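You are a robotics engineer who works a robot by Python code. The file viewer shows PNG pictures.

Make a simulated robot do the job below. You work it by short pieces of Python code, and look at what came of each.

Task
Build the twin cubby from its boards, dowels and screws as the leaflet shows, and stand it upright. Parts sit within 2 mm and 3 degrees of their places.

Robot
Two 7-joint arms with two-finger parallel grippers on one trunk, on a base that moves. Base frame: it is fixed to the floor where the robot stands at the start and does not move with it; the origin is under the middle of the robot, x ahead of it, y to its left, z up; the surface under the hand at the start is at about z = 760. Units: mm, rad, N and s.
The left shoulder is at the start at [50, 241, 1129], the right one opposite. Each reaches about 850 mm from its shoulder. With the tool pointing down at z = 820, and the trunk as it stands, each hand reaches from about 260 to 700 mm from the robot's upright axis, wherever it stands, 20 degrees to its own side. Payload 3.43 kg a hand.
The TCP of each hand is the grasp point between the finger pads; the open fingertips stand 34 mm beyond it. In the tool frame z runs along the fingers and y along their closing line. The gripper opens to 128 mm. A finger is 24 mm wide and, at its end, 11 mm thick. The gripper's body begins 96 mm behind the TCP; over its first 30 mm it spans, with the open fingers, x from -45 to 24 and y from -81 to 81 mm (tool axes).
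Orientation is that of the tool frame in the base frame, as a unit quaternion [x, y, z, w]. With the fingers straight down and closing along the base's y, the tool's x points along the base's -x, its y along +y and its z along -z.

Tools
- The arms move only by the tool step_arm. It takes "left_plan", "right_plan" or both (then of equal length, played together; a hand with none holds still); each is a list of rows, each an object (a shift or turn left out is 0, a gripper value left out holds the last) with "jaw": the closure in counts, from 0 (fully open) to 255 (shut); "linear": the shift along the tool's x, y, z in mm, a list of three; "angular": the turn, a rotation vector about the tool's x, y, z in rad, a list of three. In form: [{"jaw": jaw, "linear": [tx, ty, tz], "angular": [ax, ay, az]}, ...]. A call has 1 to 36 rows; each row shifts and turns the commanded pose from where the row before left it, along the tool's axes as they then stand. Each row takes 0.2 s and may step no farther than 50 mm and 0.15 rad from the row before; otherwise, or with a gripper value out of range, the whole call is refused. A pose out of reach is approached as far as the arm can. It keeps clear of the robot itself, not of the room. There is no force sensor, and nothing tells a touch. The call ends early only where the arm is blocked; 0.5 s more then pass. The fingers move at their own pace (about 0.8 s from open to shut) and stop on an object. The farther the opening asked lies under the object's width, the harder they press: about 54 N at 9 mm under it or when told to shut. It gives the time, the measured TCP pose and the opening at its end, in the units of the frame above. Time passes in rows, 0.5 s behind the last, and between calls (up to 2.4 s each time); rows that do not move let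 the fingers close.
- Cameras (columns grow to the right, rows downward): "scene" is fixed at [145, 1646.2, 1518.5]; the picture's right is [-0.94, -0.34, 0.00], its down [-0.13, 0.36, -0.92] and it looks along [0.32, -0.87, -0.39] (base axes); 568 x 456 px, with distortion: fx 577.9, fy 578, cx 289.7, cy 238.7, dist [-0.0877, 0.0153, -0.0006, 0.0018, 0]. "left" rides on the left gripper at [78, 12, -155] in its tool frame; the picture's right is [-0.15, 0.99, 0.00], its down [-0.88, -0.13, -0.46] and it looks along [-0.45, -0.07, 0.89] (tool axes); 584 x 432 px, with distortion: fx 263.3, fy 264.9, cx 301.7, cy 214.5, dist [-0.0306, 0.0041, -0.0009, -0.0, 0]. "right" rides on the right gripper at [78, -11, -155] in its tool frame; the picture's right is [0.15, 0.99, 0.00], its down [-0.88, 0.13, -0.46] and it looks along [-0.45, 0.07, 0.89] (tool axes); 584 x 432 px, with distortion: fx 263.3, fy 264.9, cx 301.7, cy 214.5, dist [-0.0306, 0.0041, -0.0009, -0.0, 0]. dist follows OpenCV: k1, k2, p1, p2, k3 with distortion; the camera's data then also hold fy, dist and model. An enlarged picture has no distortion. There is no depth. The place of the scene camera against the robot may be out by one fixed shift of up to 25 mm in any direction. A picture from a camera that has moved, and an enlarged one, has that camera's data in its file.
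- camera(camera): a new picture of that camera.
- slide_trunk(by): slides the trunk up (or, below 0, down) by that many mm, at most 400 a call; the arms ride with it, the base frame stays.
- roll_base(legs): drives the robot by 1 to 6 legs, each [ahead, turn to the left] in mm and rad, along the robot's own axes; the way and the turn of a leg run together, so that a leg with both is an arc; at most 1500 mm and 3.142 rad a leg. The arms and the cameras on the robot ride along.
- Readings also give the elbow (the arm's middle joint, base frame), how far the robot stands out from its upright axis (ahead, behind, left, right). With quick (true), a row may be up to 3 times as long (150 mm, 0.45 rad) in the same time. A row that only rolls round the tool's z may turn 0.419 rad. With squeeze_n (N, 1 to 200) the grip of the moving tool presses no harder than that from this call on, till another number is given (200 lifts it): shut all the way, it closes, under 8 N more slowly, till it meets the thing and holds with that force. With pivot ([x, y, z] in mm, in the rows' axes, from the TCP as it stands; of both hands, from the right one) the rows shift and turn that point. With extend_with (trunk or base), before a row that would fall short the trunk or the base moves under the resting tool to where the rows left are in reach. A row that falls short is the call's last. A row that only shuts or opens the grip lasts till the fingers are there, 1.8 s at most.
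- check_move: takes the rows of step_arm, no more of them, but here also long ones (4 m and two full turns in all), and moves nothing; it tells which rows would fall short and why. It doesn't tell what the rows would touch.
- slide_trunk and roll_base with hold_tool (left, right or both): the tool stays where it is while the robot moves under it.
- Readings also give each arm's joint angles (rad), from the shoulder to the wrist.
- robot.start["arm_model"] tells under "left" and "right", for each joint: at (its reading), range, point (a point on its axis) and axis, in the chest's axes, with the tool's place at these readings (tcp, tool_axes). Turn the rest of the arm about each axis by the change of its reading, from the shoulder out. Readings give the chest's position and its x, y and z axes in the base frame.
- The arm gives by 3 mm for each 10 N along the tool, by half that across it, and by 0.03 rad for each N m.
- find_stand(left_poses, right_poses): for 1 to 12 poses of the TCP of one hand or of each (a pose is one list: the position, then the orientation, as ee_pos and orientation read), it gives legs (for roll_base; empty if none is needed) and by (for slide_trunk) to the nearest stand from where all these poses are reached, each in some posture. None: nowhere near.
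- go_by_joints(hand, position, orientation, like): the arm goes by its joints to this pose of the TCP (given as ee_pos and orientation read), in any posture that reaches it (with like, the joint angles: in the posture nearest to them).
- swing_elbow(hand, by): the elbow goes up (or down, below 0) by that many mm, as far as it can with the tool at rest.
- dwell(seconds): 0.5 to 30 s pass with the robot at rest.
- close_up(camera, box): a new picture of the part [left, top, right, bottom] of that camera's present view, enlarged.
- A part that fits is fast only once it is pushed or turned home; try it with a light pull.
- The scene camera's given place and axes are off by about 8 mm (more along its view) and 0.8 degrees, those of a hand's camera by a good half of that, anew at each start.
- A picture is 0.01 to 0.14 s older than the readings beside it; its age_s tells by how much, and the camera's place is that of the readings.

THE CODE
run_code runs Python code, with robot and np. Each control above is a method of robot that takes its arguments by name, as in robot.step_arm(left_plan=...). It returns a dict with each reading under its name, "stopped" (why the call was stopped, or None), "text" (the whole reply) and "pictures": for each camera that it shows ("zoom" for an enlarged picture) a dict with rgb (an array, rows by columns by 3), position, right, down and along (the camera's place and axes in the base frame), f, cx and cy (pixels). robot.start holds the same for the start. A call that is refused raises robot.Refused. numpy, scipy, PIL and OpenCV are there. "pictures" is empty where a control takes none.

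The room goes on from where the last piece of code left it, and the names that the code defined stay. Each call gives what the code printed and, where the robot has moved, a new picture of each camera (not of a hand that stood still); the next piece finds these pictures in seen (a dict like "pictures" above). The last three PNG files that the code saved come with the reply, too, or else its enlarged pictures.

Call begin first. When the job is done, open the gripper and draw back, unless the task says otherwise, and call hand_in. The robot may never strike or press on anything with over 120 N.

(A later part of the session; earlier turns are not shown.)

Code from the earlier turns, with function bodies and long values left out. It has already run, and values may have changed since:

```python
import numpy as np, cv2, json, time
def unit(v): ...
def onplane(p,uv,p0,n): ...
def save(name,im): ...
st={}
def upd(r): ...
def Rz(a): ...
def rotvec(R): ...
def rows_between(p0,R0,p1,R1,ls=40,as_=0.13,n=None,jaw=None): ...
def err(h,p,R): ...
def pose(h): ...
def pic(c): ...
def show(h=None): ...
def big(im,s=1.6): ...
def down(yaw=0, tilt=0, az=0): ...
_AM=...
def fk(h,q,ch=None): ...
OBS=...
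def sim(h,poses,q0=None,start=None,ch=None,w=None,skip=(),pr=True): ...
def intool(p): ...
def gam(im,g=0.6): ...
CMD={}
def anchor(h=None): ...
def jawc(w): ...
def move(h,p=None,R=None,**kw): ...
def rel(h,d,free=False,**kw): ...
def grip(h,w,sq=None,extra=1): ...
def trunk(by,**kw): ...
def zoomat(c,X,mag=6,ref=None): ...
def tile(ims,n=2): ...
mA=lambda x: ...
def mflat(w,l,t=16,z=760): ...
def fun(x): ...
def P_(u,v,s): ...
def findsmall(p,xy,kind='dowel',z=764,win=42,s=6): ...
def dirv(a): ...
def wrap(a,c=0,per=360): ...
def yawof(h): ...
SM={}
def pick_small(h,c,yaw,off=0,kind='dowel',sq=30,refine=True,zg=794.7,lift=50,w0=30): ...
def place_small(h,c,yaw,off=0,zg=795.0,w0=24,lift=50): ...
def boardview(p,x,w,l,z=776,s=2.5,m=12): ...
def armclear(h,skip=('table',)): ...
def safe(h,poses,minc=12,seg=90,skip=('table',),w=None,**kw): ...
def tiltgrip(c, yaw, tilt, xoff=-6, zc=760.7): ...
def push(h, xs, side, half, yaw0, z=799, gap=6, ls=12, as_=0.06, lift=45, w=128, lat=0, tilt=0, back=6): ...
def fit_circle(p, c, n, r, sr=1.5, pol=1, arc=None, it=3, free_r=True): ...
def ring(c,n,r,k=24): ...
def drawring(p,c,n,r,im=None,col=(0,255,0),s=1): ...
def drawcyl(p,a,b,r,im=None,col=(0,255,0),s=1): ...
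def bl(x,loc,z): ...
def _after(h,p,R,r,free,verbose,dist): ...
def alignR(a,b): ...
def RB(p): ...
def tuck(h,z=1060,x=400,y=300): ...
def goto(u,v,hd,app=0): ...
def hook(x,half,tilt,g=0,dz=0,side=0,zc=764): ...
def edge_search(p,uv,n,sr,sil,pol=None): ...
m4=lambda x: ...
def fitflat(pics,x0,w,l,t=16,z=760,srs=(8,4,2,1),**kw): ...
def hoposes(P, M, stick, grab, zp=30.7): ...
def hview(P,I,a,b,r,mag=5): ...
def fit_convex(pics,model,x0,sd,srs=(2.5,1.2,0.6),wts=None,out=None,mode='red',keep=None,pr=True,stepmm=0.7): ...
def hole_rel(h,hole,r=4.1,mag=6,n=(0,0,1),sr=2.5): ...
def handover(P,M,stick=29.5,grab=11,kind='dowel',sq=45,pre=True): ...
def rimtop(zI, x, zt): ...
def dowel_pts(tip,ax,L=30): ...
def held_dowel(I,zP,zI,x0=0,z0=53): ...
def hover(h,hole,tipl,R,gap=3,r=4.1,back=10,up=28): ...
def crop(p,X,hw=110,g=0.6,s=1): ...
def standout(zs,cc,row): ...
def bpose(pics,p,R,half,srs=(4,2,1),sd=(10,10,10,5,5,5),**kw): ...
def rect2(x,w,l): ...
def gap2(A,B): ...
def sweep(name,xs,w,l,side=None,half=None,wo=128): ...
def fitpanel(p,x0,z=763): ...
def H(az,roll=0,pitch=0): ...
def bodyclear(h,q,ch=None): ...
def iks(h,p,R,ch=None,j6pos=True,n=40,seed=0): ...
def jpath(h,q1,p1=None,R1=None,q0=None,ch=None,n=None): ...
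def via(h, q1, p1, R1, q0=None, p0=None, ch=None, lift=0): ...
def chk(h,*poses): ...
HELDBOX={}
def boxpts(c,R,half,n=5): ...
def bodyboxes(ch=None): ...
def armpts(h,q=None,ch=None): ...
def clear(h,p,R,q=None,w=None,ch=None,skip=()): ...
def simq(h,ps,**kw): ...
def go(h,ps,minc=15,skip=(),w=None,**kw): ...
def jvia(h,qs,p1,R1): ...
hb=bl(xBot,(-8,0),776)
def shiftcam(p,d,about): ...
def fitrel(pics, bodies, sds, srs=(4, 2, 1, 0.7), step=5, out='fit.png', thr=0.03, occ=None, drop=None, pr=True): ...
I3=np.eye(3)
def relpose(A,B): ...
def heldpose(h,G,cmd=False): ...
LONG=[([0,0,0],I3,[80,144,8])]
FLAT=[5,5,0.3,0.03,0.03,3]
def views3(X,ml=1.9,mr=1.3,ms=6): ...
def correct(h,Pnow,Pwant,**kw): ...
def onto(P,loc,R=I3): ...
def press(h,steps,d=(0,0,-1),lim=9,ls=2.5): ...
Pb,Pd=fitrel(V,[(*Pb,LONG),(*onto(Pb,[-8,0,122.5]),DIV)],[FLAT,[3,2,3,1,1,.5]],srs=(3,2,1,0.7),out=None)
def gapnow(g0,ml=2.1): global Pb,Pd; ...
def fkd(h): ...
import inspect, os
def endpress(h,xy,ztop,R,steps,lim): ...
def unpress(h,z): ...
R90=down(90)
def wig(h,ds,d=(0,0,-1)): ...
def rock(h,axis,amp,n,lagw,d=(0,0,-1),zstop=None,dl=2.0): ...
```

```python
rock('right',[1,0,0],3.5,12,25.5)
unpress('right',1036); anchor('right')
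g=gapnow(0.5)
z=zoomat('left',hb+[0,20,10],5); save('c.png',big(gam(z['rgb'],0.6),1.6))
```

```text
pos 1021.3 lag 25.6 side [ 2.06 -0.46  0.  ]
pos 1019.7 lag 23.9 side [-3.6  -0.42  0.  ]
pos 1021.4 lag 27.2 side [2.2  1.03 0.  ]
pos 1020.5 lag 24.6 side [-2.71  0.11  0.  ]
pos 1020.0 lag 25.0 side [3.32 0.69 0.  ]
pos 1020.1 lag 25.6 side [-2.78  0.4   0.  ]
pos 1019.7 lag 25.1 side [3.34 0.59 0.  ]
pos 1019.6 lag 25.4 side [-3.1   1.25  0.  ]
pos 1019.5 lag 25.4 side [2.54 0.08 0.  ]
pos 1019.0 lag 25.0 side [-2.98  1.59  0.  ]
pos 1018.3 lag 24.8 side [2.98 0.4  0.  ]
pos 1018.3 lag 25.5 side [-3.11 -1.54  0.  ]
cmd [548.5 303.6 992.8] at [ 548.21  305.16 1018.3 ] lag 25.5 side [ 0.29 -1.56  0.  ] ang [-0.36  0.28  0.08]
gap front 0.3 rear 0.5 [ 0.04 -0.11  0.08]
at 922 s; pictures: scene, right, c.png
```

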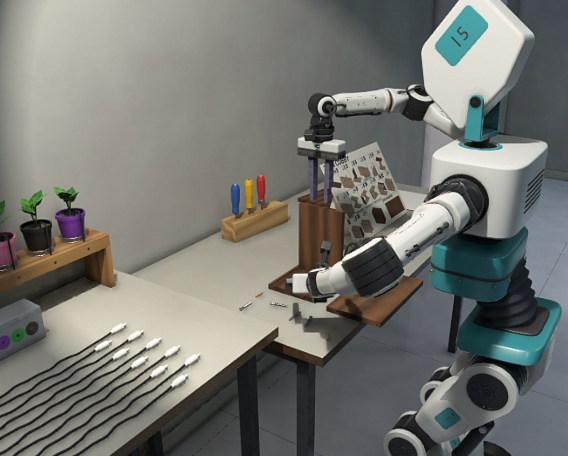

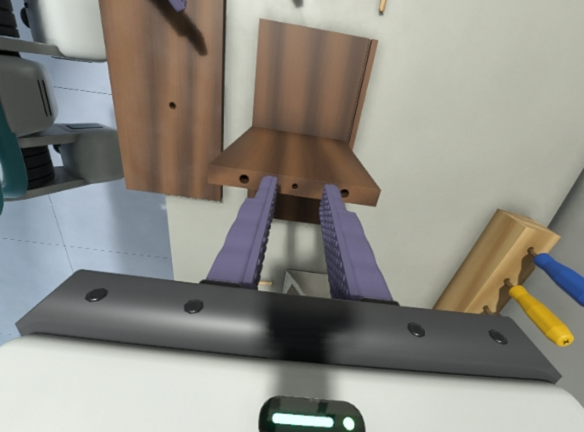

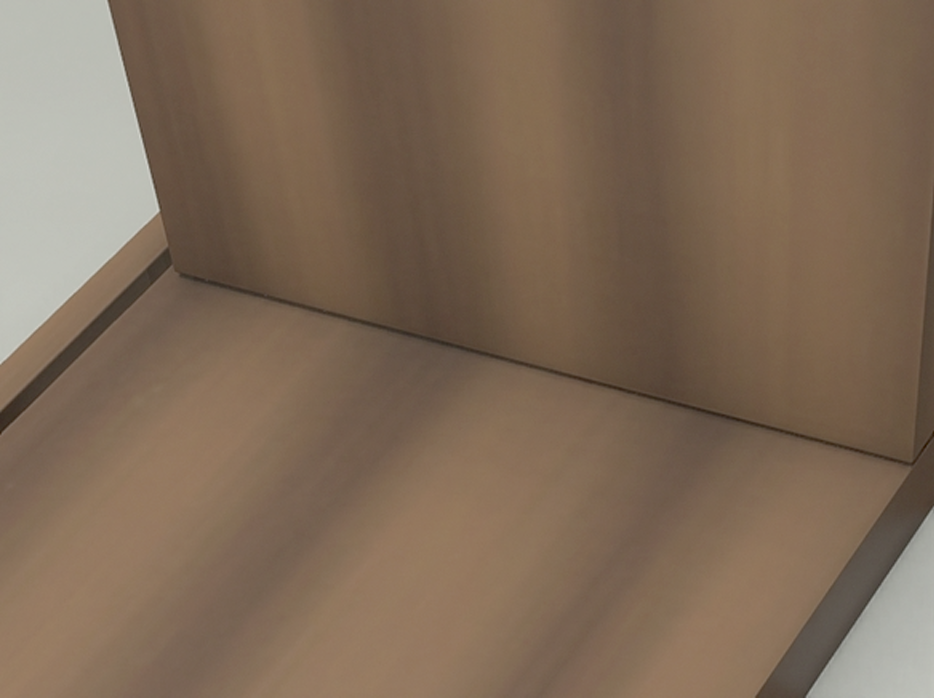

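```python
src='''
def endpress(h,xy,ztop,R,steps,lim):
    move(h,[xy[0],xy[1],ztop+34+8],R,ls=25,verbose=False)
    move(h,[xy[0],xy[1],ztop+34+1],R,ls=8,free=False,verbose=False)
    return press(h,steps,lim=lim)
def unpress(h,z):
    move(h,[CMD[h][0][0],CMD[h][0][1],z],None,ls=8,free=False,verbose=False)
'''
open('/workdir/lib22.py','w').write(src+inspect.getsource(wig)+inspect.getsource(rock))
print(_AM['left']['rg'].T, _AM['right']['rg'].T, st['trunk travel left (down, up)'])
p,R,J,A=fk('left',st['left_joint angles']); print([np.linalg.norm(J[3]-J[1]),np.linalg.norm(J[5]-J[3]),np.linalg.norm(p-J[5])]); print(J,A)
ch0=(np.array([0,0,1130.]),np.eye(3))
for az in (-90,-70,-45):
  for x,y in ((450,0),(520,0),(520,80)):
    for ro in (0,):
        S=iks('left',[x,y,890],H(az,ro),ch=ch0,j6pos=False,n=16)
        print(az,x,y,ro,[(round(s,2),q.round(2).tolist()) for s,q in S[:3]])
```

```text
[[-1.15 -0.4  -2.57  0.03 -2.86 -2.01 -3.  ]
 [ 2.97  2.57  2.57  2.51  2.86  2.01  3.  ]] [[-1.15 -0.4  -2.57  0.03 -2.86 -2.01 -3.  ]
 [ 2.97  2.57  2.57  2.51  2.86  2.01  3.  ]] [-302.0, 99.0]
[np.float64(310.6211358544733), np.float64(300.70577454158484), np.float64(236.00004191568976)]
[[ 100.05  466.62 1130.6 ]
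 [ 100.21  531.02 1130.6 ]
 [ 102.44  623.96 1129.21]
 [ 123.35  840.31 1113.7 ]
 [ 192.59  796.69 1059.73]
 [ 318.98  670.5   961.  ]
 [ 346.94  630.77  935.22]] [[-0.   -1.    0.  ]
 [ 0.57 -0.    0.82]
 [-0.02 -1.    0.01]
 [-0.61  0.   -0.79]
 [-0.62  0.62  0.48]
 [-0.39  0.29 -0.87]
 [-0.51  0.72  0.47]]
-90 450 0 0 [(1.75, [0.5, 0.55, -0.75, 1.54, -0.85, 0.98, -1.55]), (1.75, [0.33, 0.29, -0.34, 1.54, 1.89, -1.26, 1.77]), (1.75, [0.82, 0.72, -1.26, 1.54, -0.33, 0.8, -1.88])]
-90 520 0 0 [(1.75, [0.69, 0.42, -0.76, 1.19, -0.83, 1.12, -1.61]), (1.75, [0.56, 0.23, -0.38, 1.19, 1.94, -1.32, 1.66]), (1.75, [0.93, 0.55, -1.26, 1.19, -0.32, 0.98, -1.86])]
-90 520 80 0 [(1.75, [0.67, 0.54, -0.69, 1.15, -0.76, 1.28, -1.64]), (1.75, [0.58, 0.41, -0.41, 1.16, 2.12, -1.4, 1.6]), (1.75, [0.92, 0.68, -1.23, 1.15, -0.29, 1.15, -1.88])]
-70 450 0 0 [(np.float64(1.58), [0.05, 0.18, -0.2, 1.85, -1.57, 1.0, -1.23]), (np.float64(1.58), [0.32, 0.66, -0.75, 1.85, -0.96, 0.46, -1.48]), (np.float64(1.58), [0.32, 0.66, -0.76, 1.85, 2.19, -0.46, 1.66])]
-70 520 0 0 [(1.75, [0.28, 0.2, -0.27, 1.58, -1.46, 0.96, -1.3]), (np.float64(1.65), [0.47, 0.53, -0.74, 1.58, -0.94, 0.6, -1.5]), (np.float64(1.57), [0.74, 0.69, -1.16, 1.58, -0.27, 0.44, -1.96])]
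-70 520 80 0 [(1.75, [0.25, 0.25, -0.07, 1.56, -1.41, 1.17, -1.33]), (1.75, [0.31, 0.52, -0.38, 1.56, 2.08, -0.9, 1.7]), (np.float64(1.74), [0.24, 0.19, -0.01, 1.56, 1.68, -1.22, 1.82])]
-45 450 0 0 [(np.float64(1.42), [0.55, 0.78, -1.32, 2.08, -1.03, -0.47, -1.37]), (np.float64(1.41), [0.52, 0.77, -1.28, 2.08, 2.12, 0.45, 1.75]), (np.float64(1.28), [0.13, 0.59, -0.81, 2.08, -0.36, -0.2, -2.29])]
-45 520 0 0 [(np.float64(1.66), [1.29, 0.65, -2.06, 1.87, -1.08, -0.79, -0.78]), (np.float64(1.53), [0.69, 0.71, -1.31, 1.87, -1.07, -0.37, -1.2]), (np.float64(1.5), [0.61, 0.69, -1.21, 1.87, 2.12, 0.31, 1.84])]
-45 520 80 0 [(np.float64(1.57), [0.88, 0.95, -1.55, 1.9, -1.47, -0.45, -0.63]), (np.float64(1.46), [0.12, 0.6, -0.5, 1.9, -1.54, 0.22, -1.01]), (np.float64(1.39), [0.57, 0.9, -1.16, 1.9, 1.56, 0.25, 2.48])]
at 922 s; pictures: none, as the robot has not moved
```

```python
print({k:(np.round(v[0]).tolist(),v[2]) for k,v in OBS.items()})
def setT(P,top=False):
    OBS['bottom']=(P[0],P[1],[80,144,8]); OBS['div']=(*onto(P,[-8,0,112]),[72,8,104])
setT(Pb); print(Pb)
ps=[([430,540,900],CMD['left'][1]),([420,600,960],down(-20))]
go('left',ps)
ps=[([548,303,1060],down(90)),([552,303,1060],down(0))]
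go('right',ps,jaw=jawc(50))
z=zoomat('right',[548,303,984],2.5)
hs=[fit_circle(z,onto(Pb,[-8+s*42,0,216.5])[0],[0,0,1],4.1,3)[:2] for s in(-1,1)]; print(hs)
save('a.png',gam(z['rgb'],0.7))
```

```text
{'table': ([689, -37, 745], [361, 700, 15]), 'leaflet': ([643, -173, 888], [3, 210, 153]), 'leafback': ([720, -173, 830], [40, 150, 75]), 'wall': ([1220, 0, 1200], [100, 2000, 1200]), 'rack': ([950, 90, 795], [36, 140, 35]), 'table2': ([750, 1310, 770], [330, 600, 30]), 'drivers': ([951, 125, 890], [17, 85, 67]), 'side1': ([375.0, -262.0, 768.0], [80, 120, 8]), 'key': ([322, -159, 750], [40, 14, 68]), 'B': ([349, 322, 768], [80, 144, 8]), 'bottom': ([556.0, 303.0, 777.0], [80, 144, 17])}
(array([556.67, 303.94, 767.87]), array([[ 1.,  0., -0.],
       [-0.,  1.,  0.],
       [ 0., -0.,  1.]]))
sim ikerr 0.0 clear 72 B margin 0.07 min|j6| 0.34 end q [ 1.16  1.16 -0.86  2.12 -1.54  1.94  0.56]
left at [420.82 601.69 961.3 ] err [-0.82 -1.69 -1.3 ] [-0.02 -0.34 -0.  ] w 128.4 t 925.3
sim ikerr 0.0 clear 42 div margin 0.35 min|j6| 1.63 end q [ 2.02  0.03 -1.74  1.06 -1.11  1.66  1.01]
right at [ 551.03  303.82 1061.  ] err [ 0.97 -0.82 -1.  ] [ 0.36 -0.07 -0.16] w 50.0 t 928.6
[(array([503.91, 302.46, 984.33]), np.float64(3.9650291934277533)), (array([588.17, 302.25, 984.4 ]), np.float64(4.005428042512164))]
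at 929 s; pictures: scene, right, left, a.png
```

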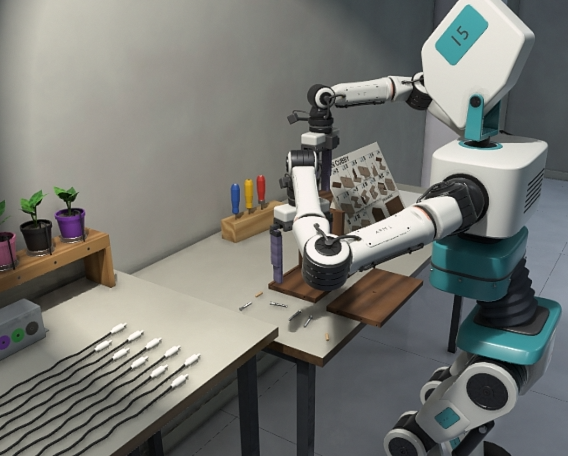

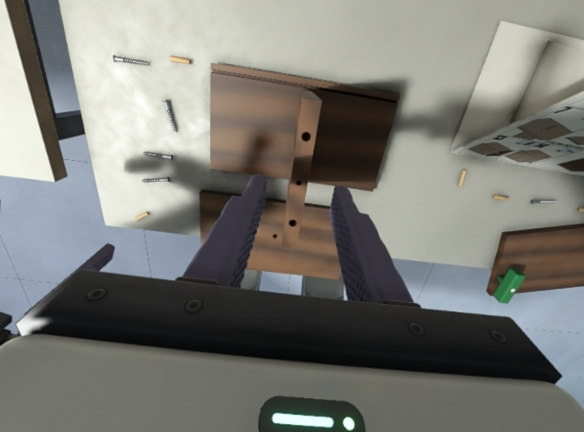

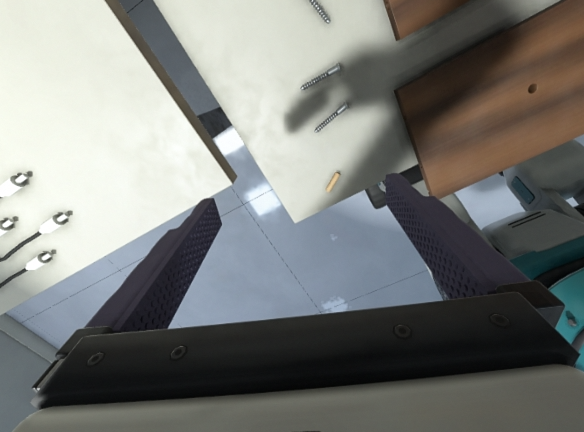

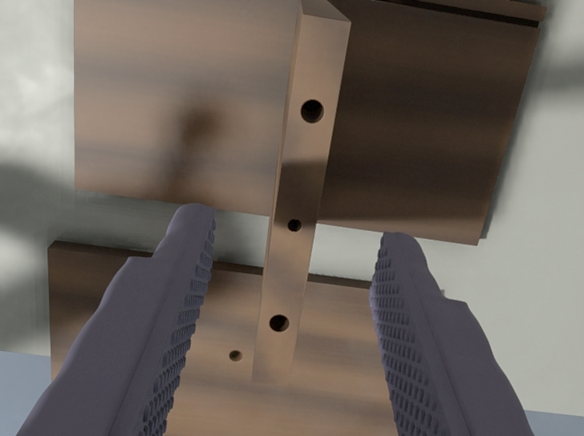

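```python
move('right',[551,302.6,962],down(0),ls=20,verbose=False)
w=grip('right',0,200,2)
rel('right',[0,0,38],ls=10)
z=pic('scene')
move('right',[594,300,1000],down(90),as_=0.1,ls=10,free=False)
pr_=pic('right')
move('right',[594,300,965],down(90),ls=10,free=False)
move('right',[594,300,961.5],down(90),ls=3,free=False)
grip('right',50,extra=2)
move('right',[594,300,1050],down(90),ls=25)
save('a.png',tile([gam(z['rgb'],0.8),gam(pr_['rgb'],0.8)]))
```

```text
right grip 15.7
right at [ 551.93  302.71 1000.2 ] err [-0.76  0.1  -0.2 ] [-0.06  0.27  0.36] w 15.7 t 933.2
right at [ 595.12  298.85 1000.4 ] err [-1.12  1.15 -0.4 ] [-0.23 -0.11  0.49] w 15.7 t 937.1
right at [593.55 298.97 964.1 ] err [0.45 1.03 0.9 ] [-0.23 -0.11  0.49] w 15.7 t 938.9
right at [594.6  301.71 962.9 ] err [-0.6  -1.71 -1.4 ] [-0.23 -0.11  0.49] w 15.7 t 939.7
right grip 50.9
right at [ 592.98  299.96 1050.  ] err [1.02 0.04 0.  ] [-0.23 -0.11  0.49] w 50.9 t 943.1
at 943 s; pictures: scene, right, a.png
```

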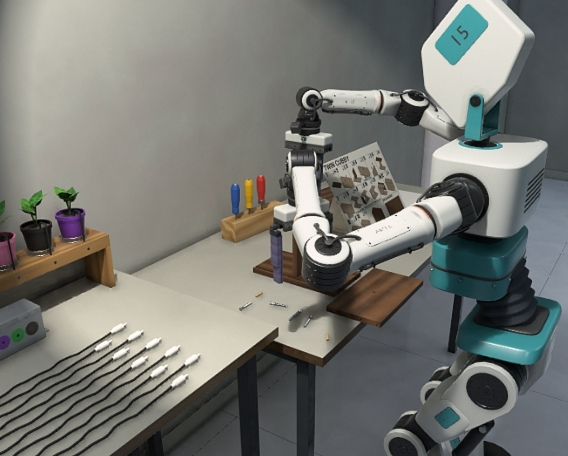

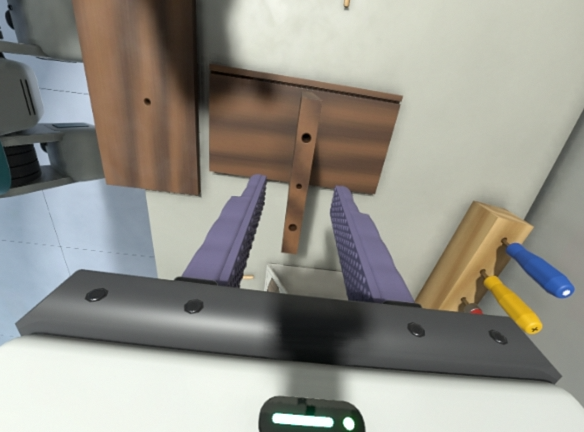

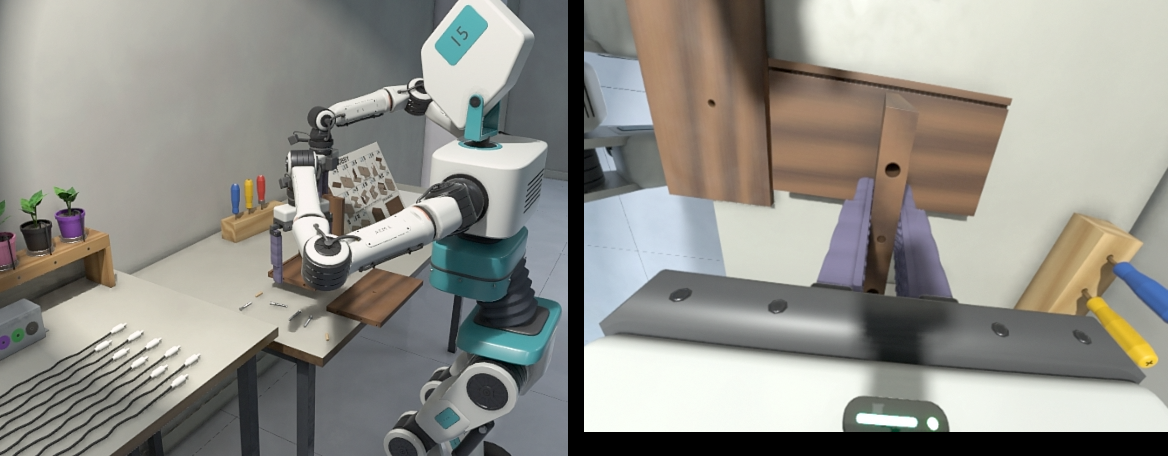

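```python
z=zoomat('right',[594,295,984],2.5)
hs=[fit_circle(z,[594,295+s*42,984],[0,0,1],4.1,4)[0] for s in(-1,1)]; print(hs)
def Tfromholes(hs,zb=768):
    d=hs[1]-hs[0]; yw=np.degrees(np.arctan2(d[1],d[0])); c=(hs[0]+hs[1])/2+dirv(yw)*8; print('T',c[:2],yw); return np.array([c[0],c[1],zb]),Rz(yw)
Pb=Tfromholes(hs); setT(Pb)
HP,HI=hoposes('left',[400,0,900],29.5,11,29.5)
go('right',[([470,200,1060],down(45)),(HI[0]-HI[1][:,2]*110,HI[1])],jaw=jawc(26))
c,a=SM['s5']; print(SM)
go('left',[([430,550,880],down(-78))],jaw=jawc(50))
z=zoomat('left',[*c[:2],764],3); c,a,im=findsmall(z,c,'screw'); save('a.png',im)
z=zoomat('left',[*c[:2],764],6); save('b.png',big(gam(z['rgb'],0.8),1.6))
```

```text
[array([593.3 , 253.73, 984.  ]), array([594.1 , 338.23, 984.  ])]
T [593.78 303.98] 89.45607615196819
sim ikerr 0.0 clear 34 div margin 0.41 min|j6| 1.01 end q [ 1.57  1.05 -1.47  2.05 -1.06  1.01  0.89]
right at [448.24 198.16 992.9 ] err [ 1.24 -0.73  1.15] [-0.1   0.32  0.37] w 25.7 t 946.7
{'d1': (array([495.55, -89.5 ]), np.float64(90.62321868471838)), 'd2': (array([ 495.58, -276.42]), np.float64(89.99646732483978)), 'd3': (array([ 512.21, -350.73]), np.float64(-136.78921957140835)), 's1': (array([ 500.17, -180.9 ]), np.float64(98.01625390225504)), 'd4': (array([520.29,   0.57]), np.float64(-170.27768079038879)), 'd5': (array([632.13, 495.75]), np.float64(90.14368738869922)), 's2': (array([620.44, 569.66]), np.float64(90.7315623723572)), 's3': (array([549.83, 515.88]), np.float64(18.601817519331558)), 's6': (array([ 982.85, -114.53]), np.float64(-109.5413136482453)), 's4': (array([481.6 , 541.54]), np.float64(88.28936273992888)), 's5': (array([434.41, 547.79]), np.float64(-77.7805220697527)), 'd8': (array([356., 580.]), 115)}
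sim ikerr 0.0 clear 86 table margin 0.37 min|j6| 1.64 end q [ 1.32  1.09 -1.34  2.13 -1.66  1.64 -0.33]
left at [429.29 549.05 879.2 ] err [0.71 0.95 0.8 ] [0.32 0.07 0.29] w 78.1 t 949.0
screw [435.11 549.34] ang -77.8 len 50.0 wid 5.3
at 950 s; pictures: scene, right, left, a.png, b.png
```

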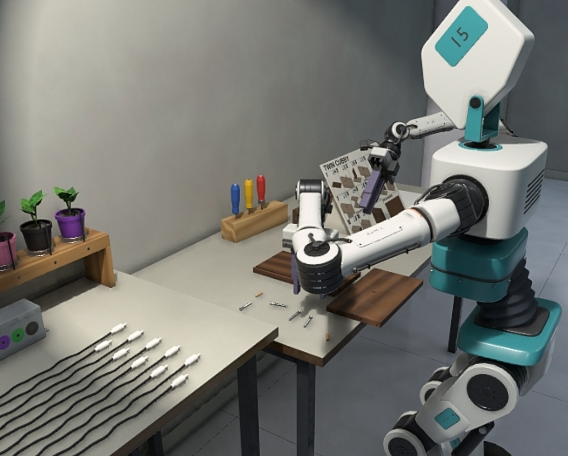

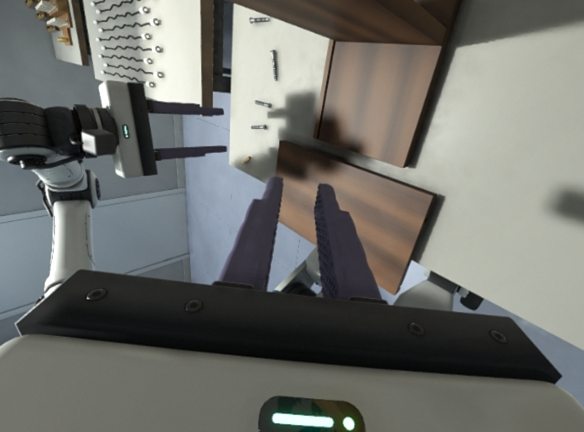

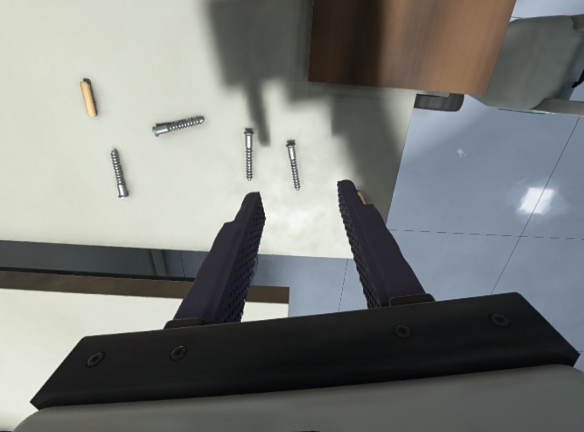

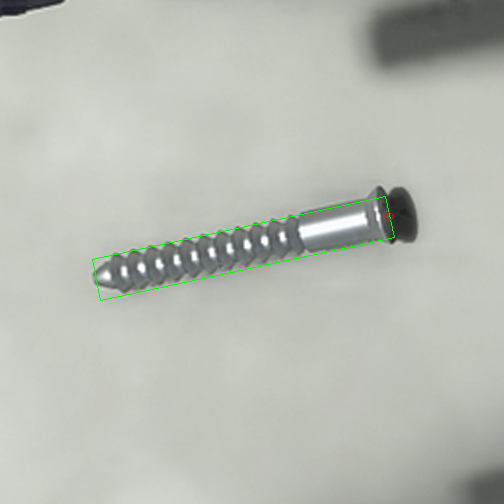

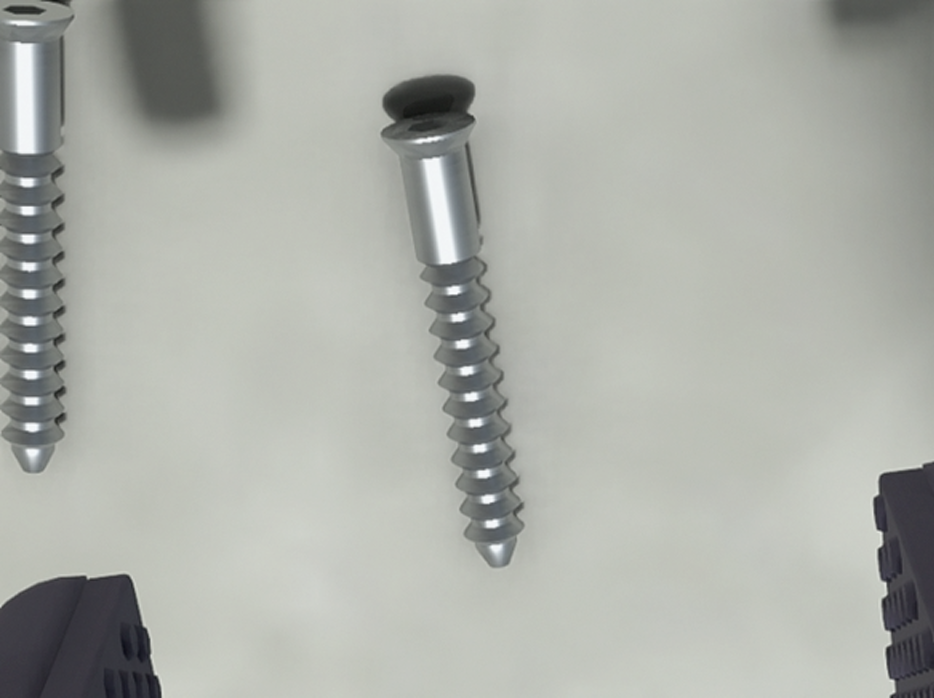

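```python
SM['s4']=(SM['s4'][0],-91.7)
yw=pick_small('left',c,a,off=4.5,kind='screw',sq=40); SM.pop('s5')
go('left',[([440,520,900],down(-85)),(HP[0]-HP[1][:,2]*40,HP[1])])
z=zoomat('left',CMD['left'][0]+CMD['left'][1]@[8,0,30],4)
t=intool(z); im=drawcyl(t,[-20.5,0,30.5],[29.5,0,29.7],3.5,gam(z['rgb'],0.7)); im=drawring(t,[29.5,0,29.7],[1,0,0],5,im); save('a.png',big(im,1.5))
```

```text
screw [433.8  550.11] ang -78.8 len 47.0 wid 2.5
left at [432.86 553.67 795.6 ] err [ 0.07  0.85 -0.9 ] [-0.34 -0.33 -0.37] w 29.9 t 953.2
left grip 5.7
width after lift 5.7
sim ikerr 0.0 clear 77 div margin 0.25 min|j6| 1.05 end q [ 1.14  0.96 -1.17  2.05 -1.34  1.05 -0.63]
left at [450.19 361.39 928.8 ] err [-0.31  0.08 -0.52] [-0.12  0.25 -0.22] w 5.7 t 958.7
at 959 s; pictures: scene, left, find.png, a.png
```

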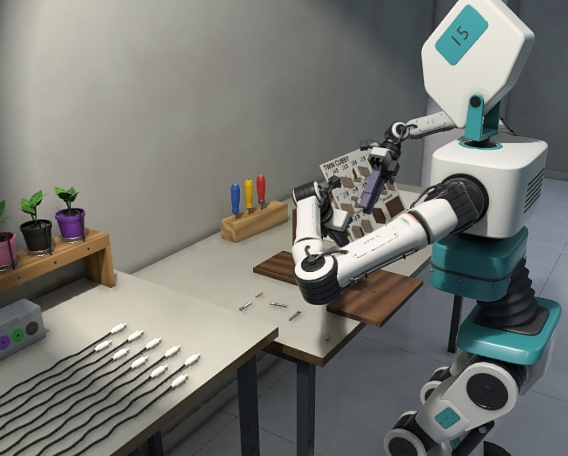

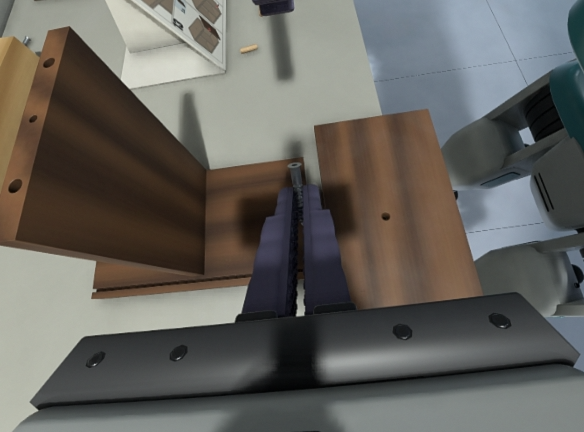

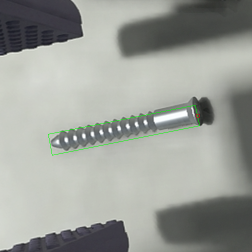

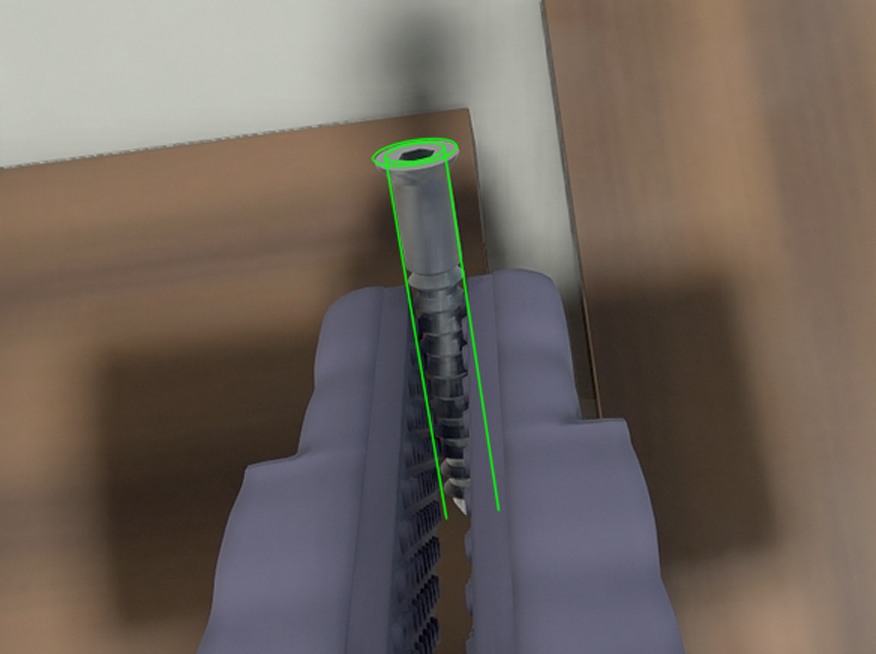

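```python
zP,zI=handover('left',[400,0,900],29.3,11,'screw',sq=45)
pI,RI=zI['tool']
im=drawcyl(zP,pI+RI@[0,0,23],pI+RI@[0,0,73],3.5,gam(zP['rgb'],0.7))
im2=drawcyl(zI,pI+RI@[0,0,23],pI+RI@[0,0,73],3.5,gam(zI['rgb'],0.7))
save('a.png',tile([im,im2])); show()
```

```text
right grip 8.6
left grip 26.6
left p [448.83 366.72 867.1 ] z [-0.007, -0.71, -0.705] y [-1.0, 0.008, 0.002] w 26.6 q [0.817, 0.901, -0.977, 1.998, -1.485, 1.093, -0.735] elb [258. 761. 996.]
right p [451.38 276.15 916.8 ] z [0.002, 0.712, -0.702] y [0.0, -0.702, -0.712] w 8.6 q [1.892, 0.723, -2.121, 2.018, -0.918, 0.482, 0.796] elb [ 333. -143. 1198.]
base [ 49.71 292.44  -0.14] chest z 1129.7 out [501.0, 280.0, 545.0, 503.0]
at 967 s; pictures: scene, right, left, a.png
```

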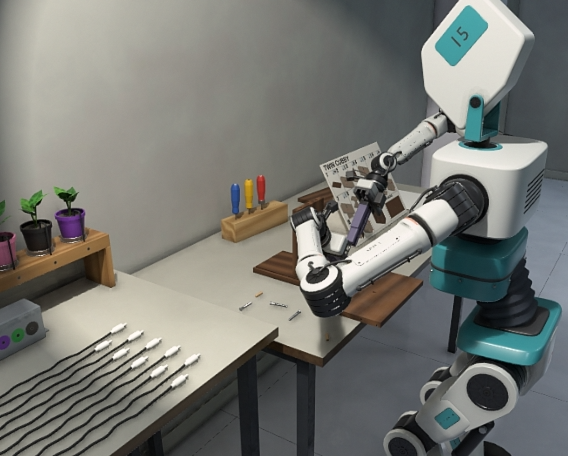

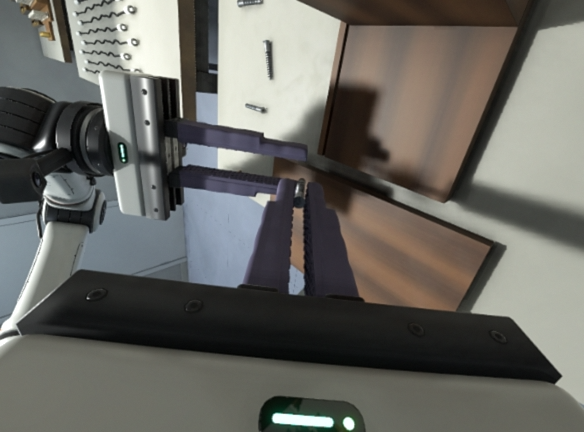

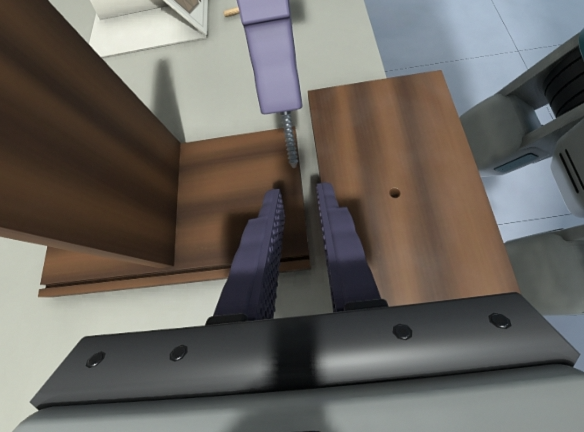

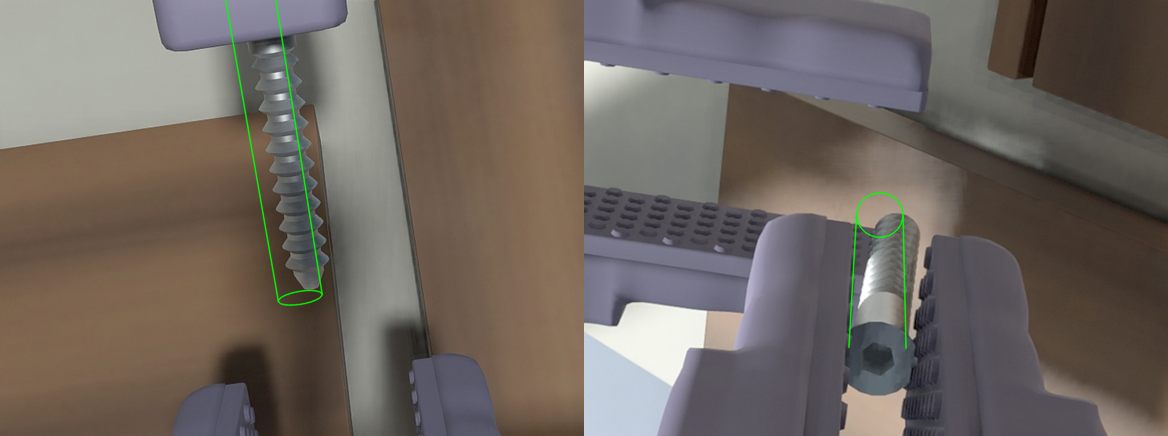

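```python
def toI(X): return RI.T@(X-pI)
t=intool(zI)
hd_=onplane(t,[295,357],[0,0,23],[0,0,1]); lt=onplane(t,[313,235],[0,0,67],[0,0,1]); print('own: head',hd_,'last thread',lt)
tip=toI(onplane(zP,[309,287],pI+RI@[0,2.5,0],RI[:,1])); top=toI(onplane(zP,[273,50],pI+RI@[0,0.5,0],RI[:,1])); print('P: tip',tip,'top',top)
print('head diam',np.linalg.norm(onplane(t,[295,321],[0,0,23],[0,0,1])-onplane(t,[295,393],[0,0,23],[0,0,1])))
# park right hand, screw hanging straight down
go('right',[([430,150,1000],down(0,20,90)),([420,80,1080],down(0))])
gp=onto(Pb,[5,0,844-768])[0]; yT=np.degrees(rotvec(Pb[1])[2]); RL=H(yT-180); print(gp,yT)
ps=[([520,520,880],down(-90,70,-90)),(gp-RL[:,2]*150,RL)]
sim('left',ps+[(gp,RL)],w=50)
```

```text
own: head [-1.19  0.42 23.  ] last thread [-0.69  2.77 67.  ]
P: tip [-1.54  2.5  72.31] top [-2.    0.5  36.27]
head diam 9.65978645799606
sim ikerr 0.0 clear 77 other hand margin 0.24 min|j6| 1.26 end q [ 2.17  0.87 -1.66  1.96 -1.07  1.76  1.12]
right at [ 419.57   78.67 1080.  ] err [0.43 1.33 0.  ] [-0.36  0.07 -0.05] w 8.6 t 968.7
[593.83 308.98 844.  ] 89.45607615196819
0 [520. 520. 880.] ikerr 0.0 clear 62 bottom q [ 0.66  1.   -0.76  1.37 -0.77  1.35 -1.6 ] elb [225. 783. 998.]
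1 [595. 459. 844.] ikerr 0.0 clear -9 arm-table2 q [ 0.84  0.49 -0.79  0.58 -0.67  1.63 -1.91] elb [320. 664. 955.]
2 [594. 309. 844.] ikerr 0.0 clear 9 table2 q [ 0.77  0.35 -0.85  0.85 -0.71  1.27 -1.82] elb [318. 623. 929.]
at 969 s; pictures: scene, right
```

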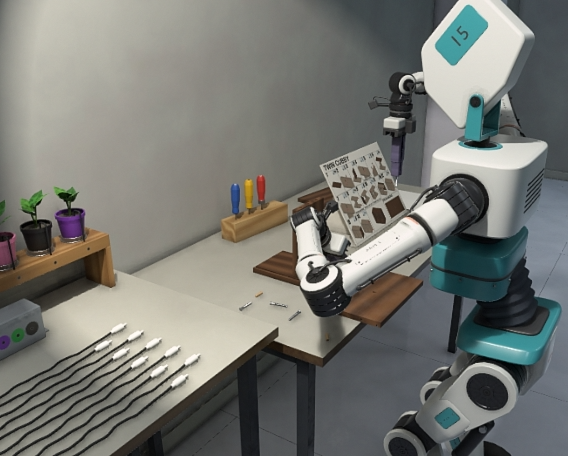

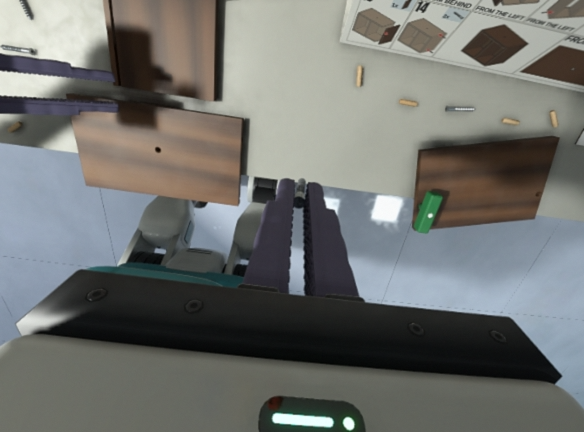

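```python
SCR=np.array([-1.1,2.9,72.3])
gp=onto(Pb,[5,0,850-768])[0]
ps=[([520,490,910],down(-90,70,-90)),(gp-RL[:,2]*112+[0,0,50],RL)]
go('left',ps,jaw=jawc(56),w=56,squeeze_n=200)
V=[pic('left'),zoomat('scene',Pb[0]+[0,0,100],6)]
TB=LONG+[([-8,0,112.5],I3,[72,8,104])]
P1,=fitrel(V,[(*Pb,TB)],[FLAT],srs=(5,3,1.5,1)); print(P1[0],np.degrees(rotvec(P1[1])))
```

```text
sim ikerr 0.0 clear 28 div margin 0.58 min|j6| 1.28 end q [ 0.79  0.58 -0.76  0.95 -0.66  1.43 -1.71]
left at [593.79 420.29 899.7 ] err [1.1  0.69 0.3 ] [ 0.19 -0.15  0.04] w 56.5 t 970.6
fitrel n [158, 134] inl 0.82 cams [[-0.0, -0.1, 0.1], [0.9, 6.0, 0.4]]
[594.01 305.76 767.99] [-0.   -0.01 89.79]
at 971 s; pictures: scene, left, fit.png
```

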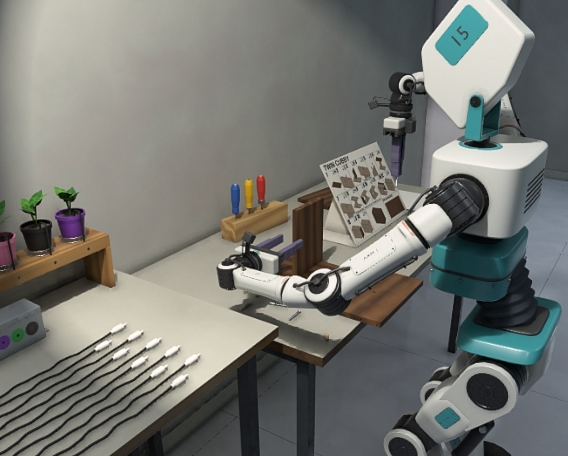

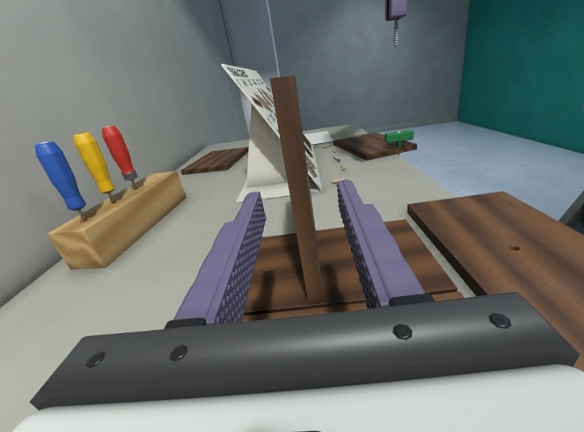

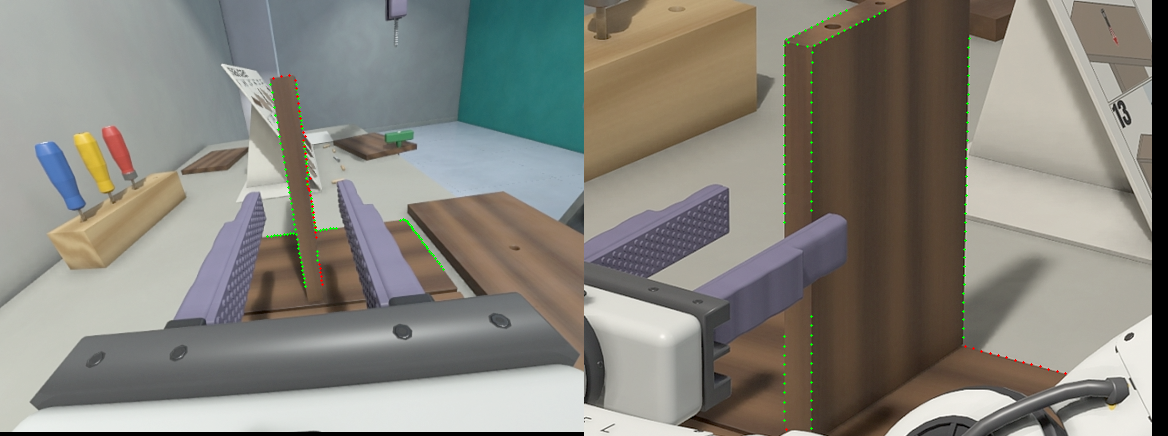

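```python
Pb=(P1[0]*0.5+Pb[0]*0.5,Rz(89.7)); RL=H(89.7-180); gp=onto(Pb,[5,0,850-768])[0]
go('left',[(gp+[0,0,40],RL),(gp,RL)],skip=('div','bottom'),ls=20,w=56,minc=10)
w=grip('left',0,200,2)
G=(CMD['left'][1].T@(Pb[0]-CMD['left'][0]),CMD['left'][1].T@Pb[1])
HELDBOX['left']=[(G[0],G[1],[80,144,8]),(*onto(G,[-8,0,112]),[72,8,104])]
OBS.pop('div'); OBS.pop('bottom')
rel('left',[0,0,25],ls=10); p1=pic('left')
up=np.array([580,gp[1],968])
move('left',up,RL,ls=20)
ps=[(up,H(-90.3,r)) for r in (45,90,135,180)]
go('left',ps,as_=0.1,minc=12)
save('a.png',gam(p1['rgb'],0.8))
```

```text
sim ikerr 0.0 clear 35 arm-table margin 0.74 min|j6| 1.21 end q [ 0.75  0.35 -0.78  0.88 -0.77  1.27 -1.78]
left at [593.57 308.99 849.6 ] err [0.35 0.89 0.39] [-0.21  0.26 -0.06] w 56.5 t 972.8
left grip 15.8
left at [594.68 309.89 873.8 ] err [-0.91 -0.4   1.02] [-0.33  0.01  0.08] w 15.8 t 975.3
left at [580.66 310.65 967.4 ] err [-0.66 -0.78  0.6 ] [ 0.01 -0.11 -0.01] w 15.8 t 976.7
sim ikerr 720.8 clear 13 arm-B margin 0.03 min|j6| 1.16 end q [-0.07 -0.22  0.15  1.81 -1.69  1.88 -2.97]
0 [580. 310. 968.] ikerr 0.0 clear 43 held-table q [ 0.73  0.45 -0.62  1.32 -0.92  1.16 -2.17] elb [304. 656. 931.]
1 [580. 310. 968.] ikerr 0.0 clear 38 held-table q [ 0.68  0.37 -0.48  1.32 -1.07  1.24 -2.89] elb [299. 635. 915.]
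2 [580. 310. 968.] ikerr 356.2 clear 24 arm-B q [ 0.26 -0.22  0.24  1.58 -1.8   1.85 -2.97] elb [199. 468. 843.]
3 [580. 310. 968.] ikerr 720.8 clear 13 arm-B q [-0.07 -0.22  0.15  1.81 -1.69  1.88 -2.97] elb [ 99. 468. 828.]
Traceback (most recent call last):
  File "code142", line 11, in <module>
    go('left',ps,as_=0.1,minc=12)
    ~~^^^^^^^^^^^^^^^^^^^^^^^^^^^
RuntimeError: unsafe path
at 977 s; pictures: scene, left
```

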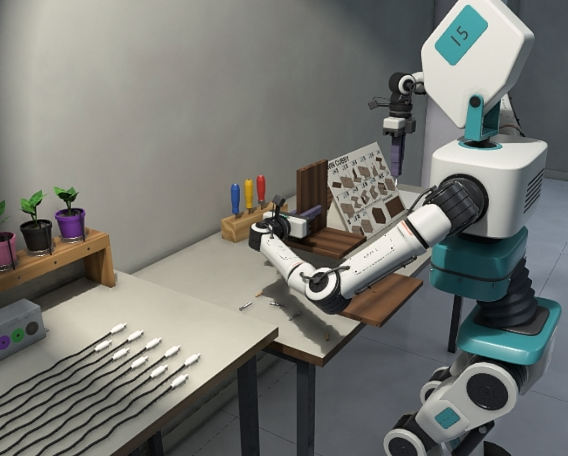

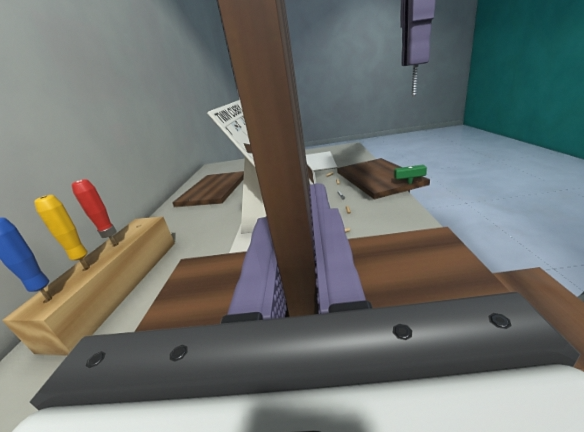

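```python
ps=[(up,H(-90.3,r)) for r in (-45,-90,-135,-180)]
go('left',ps,as_=0.1,minc=12); show()
RLi=H(-90,-180)
sim('left',[([470,310,940],RLi),([470,310,894],RLi)])
```

```text
sim ikerr 0.0 clear 38 held-table margin 0.97 min|j6| 0.95 end q [ 1.07  0.66 -1.28  1.32 -0.28  0.95  1.41]
left at [582.17 310.41 966.7 ] err [-2.17 -0.54  1.3 ] [-0.06  0.05  0.06] w 15.8 t 983.5
left p [582.17 310.41 966.7 ] z [-0.006, -1.0, -0.001] y [1.0, -0.006, 0.001] w 15.8 q [1.121, 0.665, -1.356, 1.309, -0.213, 0.949, 1.375] elb [ 334.  707. 1022.]
right p [ 420.54   78.92 1079.3 ] z [-0.001, 0.008, -1.0] y [0.003, -1.0, -0.008] w 8.6 q [2.557, 0.791, -2.142, 1.967, -0.901, 1.524, 0.958] elb [ 236. -160. 1318.]
base [ 49.71 292.44  -0.14] chest z 1129.2 out [597.0, 280.0, 485.0, 520.0]
0 [470. 310. 940.] ikerr 0.0 clear 44 held-B q [ 0.9   0.9  -1.32  1.78 -0.24  0.71  1.29] elb [ 269.  760. 1004.]
1 [470. 310. 894.] ikerr 0.0 clear -0 held-table q [ 0.8   0.84 -1.29  1.68 -0.26  0.77  1.2 ] elb [265. 748. 979.]
at 983 s; pictures: scene, left
```

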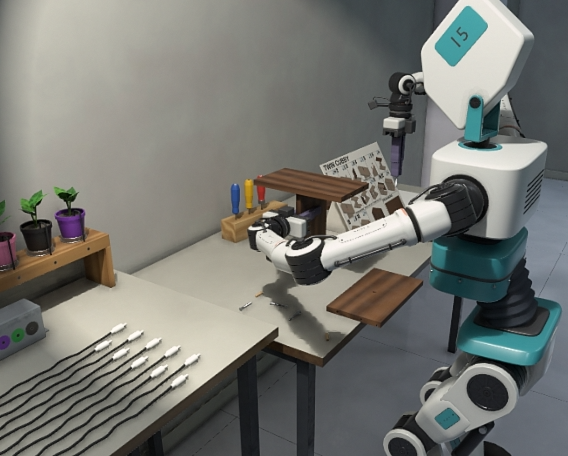

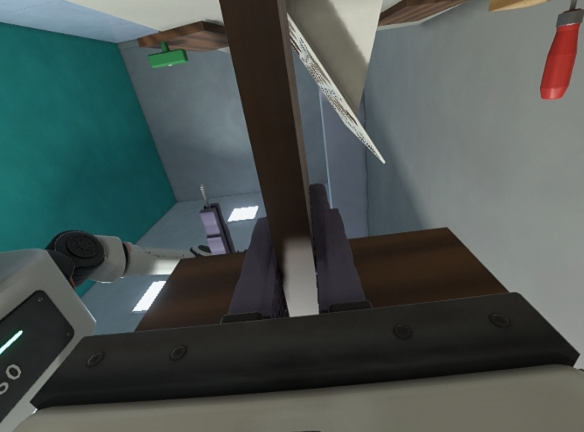

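```python
move('left',[490,270,935],RLi,ls=20)
trunk(70)
print(st['trunk travel left (down, up)'])
for z in (1155,1115):
    S=iks('right',[490,257,z],down(45),n=12); print(z,[(round(float(s),2),q.round(2).tolist()) for s,q in S[:4]])
print(chk('right',([490,257,1155],down(0)),([490,257,1155],down(-90)),([490,257,1155],down(0)),([490,257,1155],down(100)),([490,257,1155],down(200))))
go('left',[([490,270,905],RLi)],minc=5,ls=20)
V=[zoomat('scene',[490,265,880],4.5),pic('right')]
Pi=heldpose('left',G); P1,=fitrel(V,[(*Pi,TB)],[[2,2,2,1,1,1]],srs=(5,3,1.5,1)); print(P1[0],Pi[0],relpose(Pi,P1))
```

```text
left at [488.68 269.87 935.  ] err [1.32 0.13 0.  ] [-0.25 -0.32  0.11] w 15.8 t 985.0
chest 1199.1 None
[-372.0, 29.0]
1155 [(1.62, [2.4, 0.17, -2.1, 1.46, -0.71, 1.42, 0.21]), (1.34, [1.94, 0.26, -1.45, 1.46, -1.23, 1.81, 0.47])]
1115 [(1.56, [2.38, 0.16, -2.15, 1.53, -0.72, 1.31, 0.22]), (1.4, [1.87, 0.28, -1.47, 1.53, -1.29, 1.76, 0.5])]
every row is in reach
sim ikerr 0.0 clear 11 held-table margin 1.04 min|j6| 0.81 end q [ 0.76  0.63 -1.32  1.43 -0.27  0.81  1.1 ]
left at [489.94 270.19 906.2 ] err [ 0.06 -0.19 -1.2 ] [ 0.01 -0.11  0.06] w 15.8 t 988.1
fitrel n [189, 176] inl 0.78 cams [[0.3, -0.6, 0.1], [-0.0, -0.0, -0.0]]
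[490.35 265.74 988.1 ] [490.12 265.47 988.02] (array([ 0.28,  0.23, -0.08]), array([-0.13,  0.23,  0.01]))
at 988 s; pictures: scene, right, left, fit.png
```

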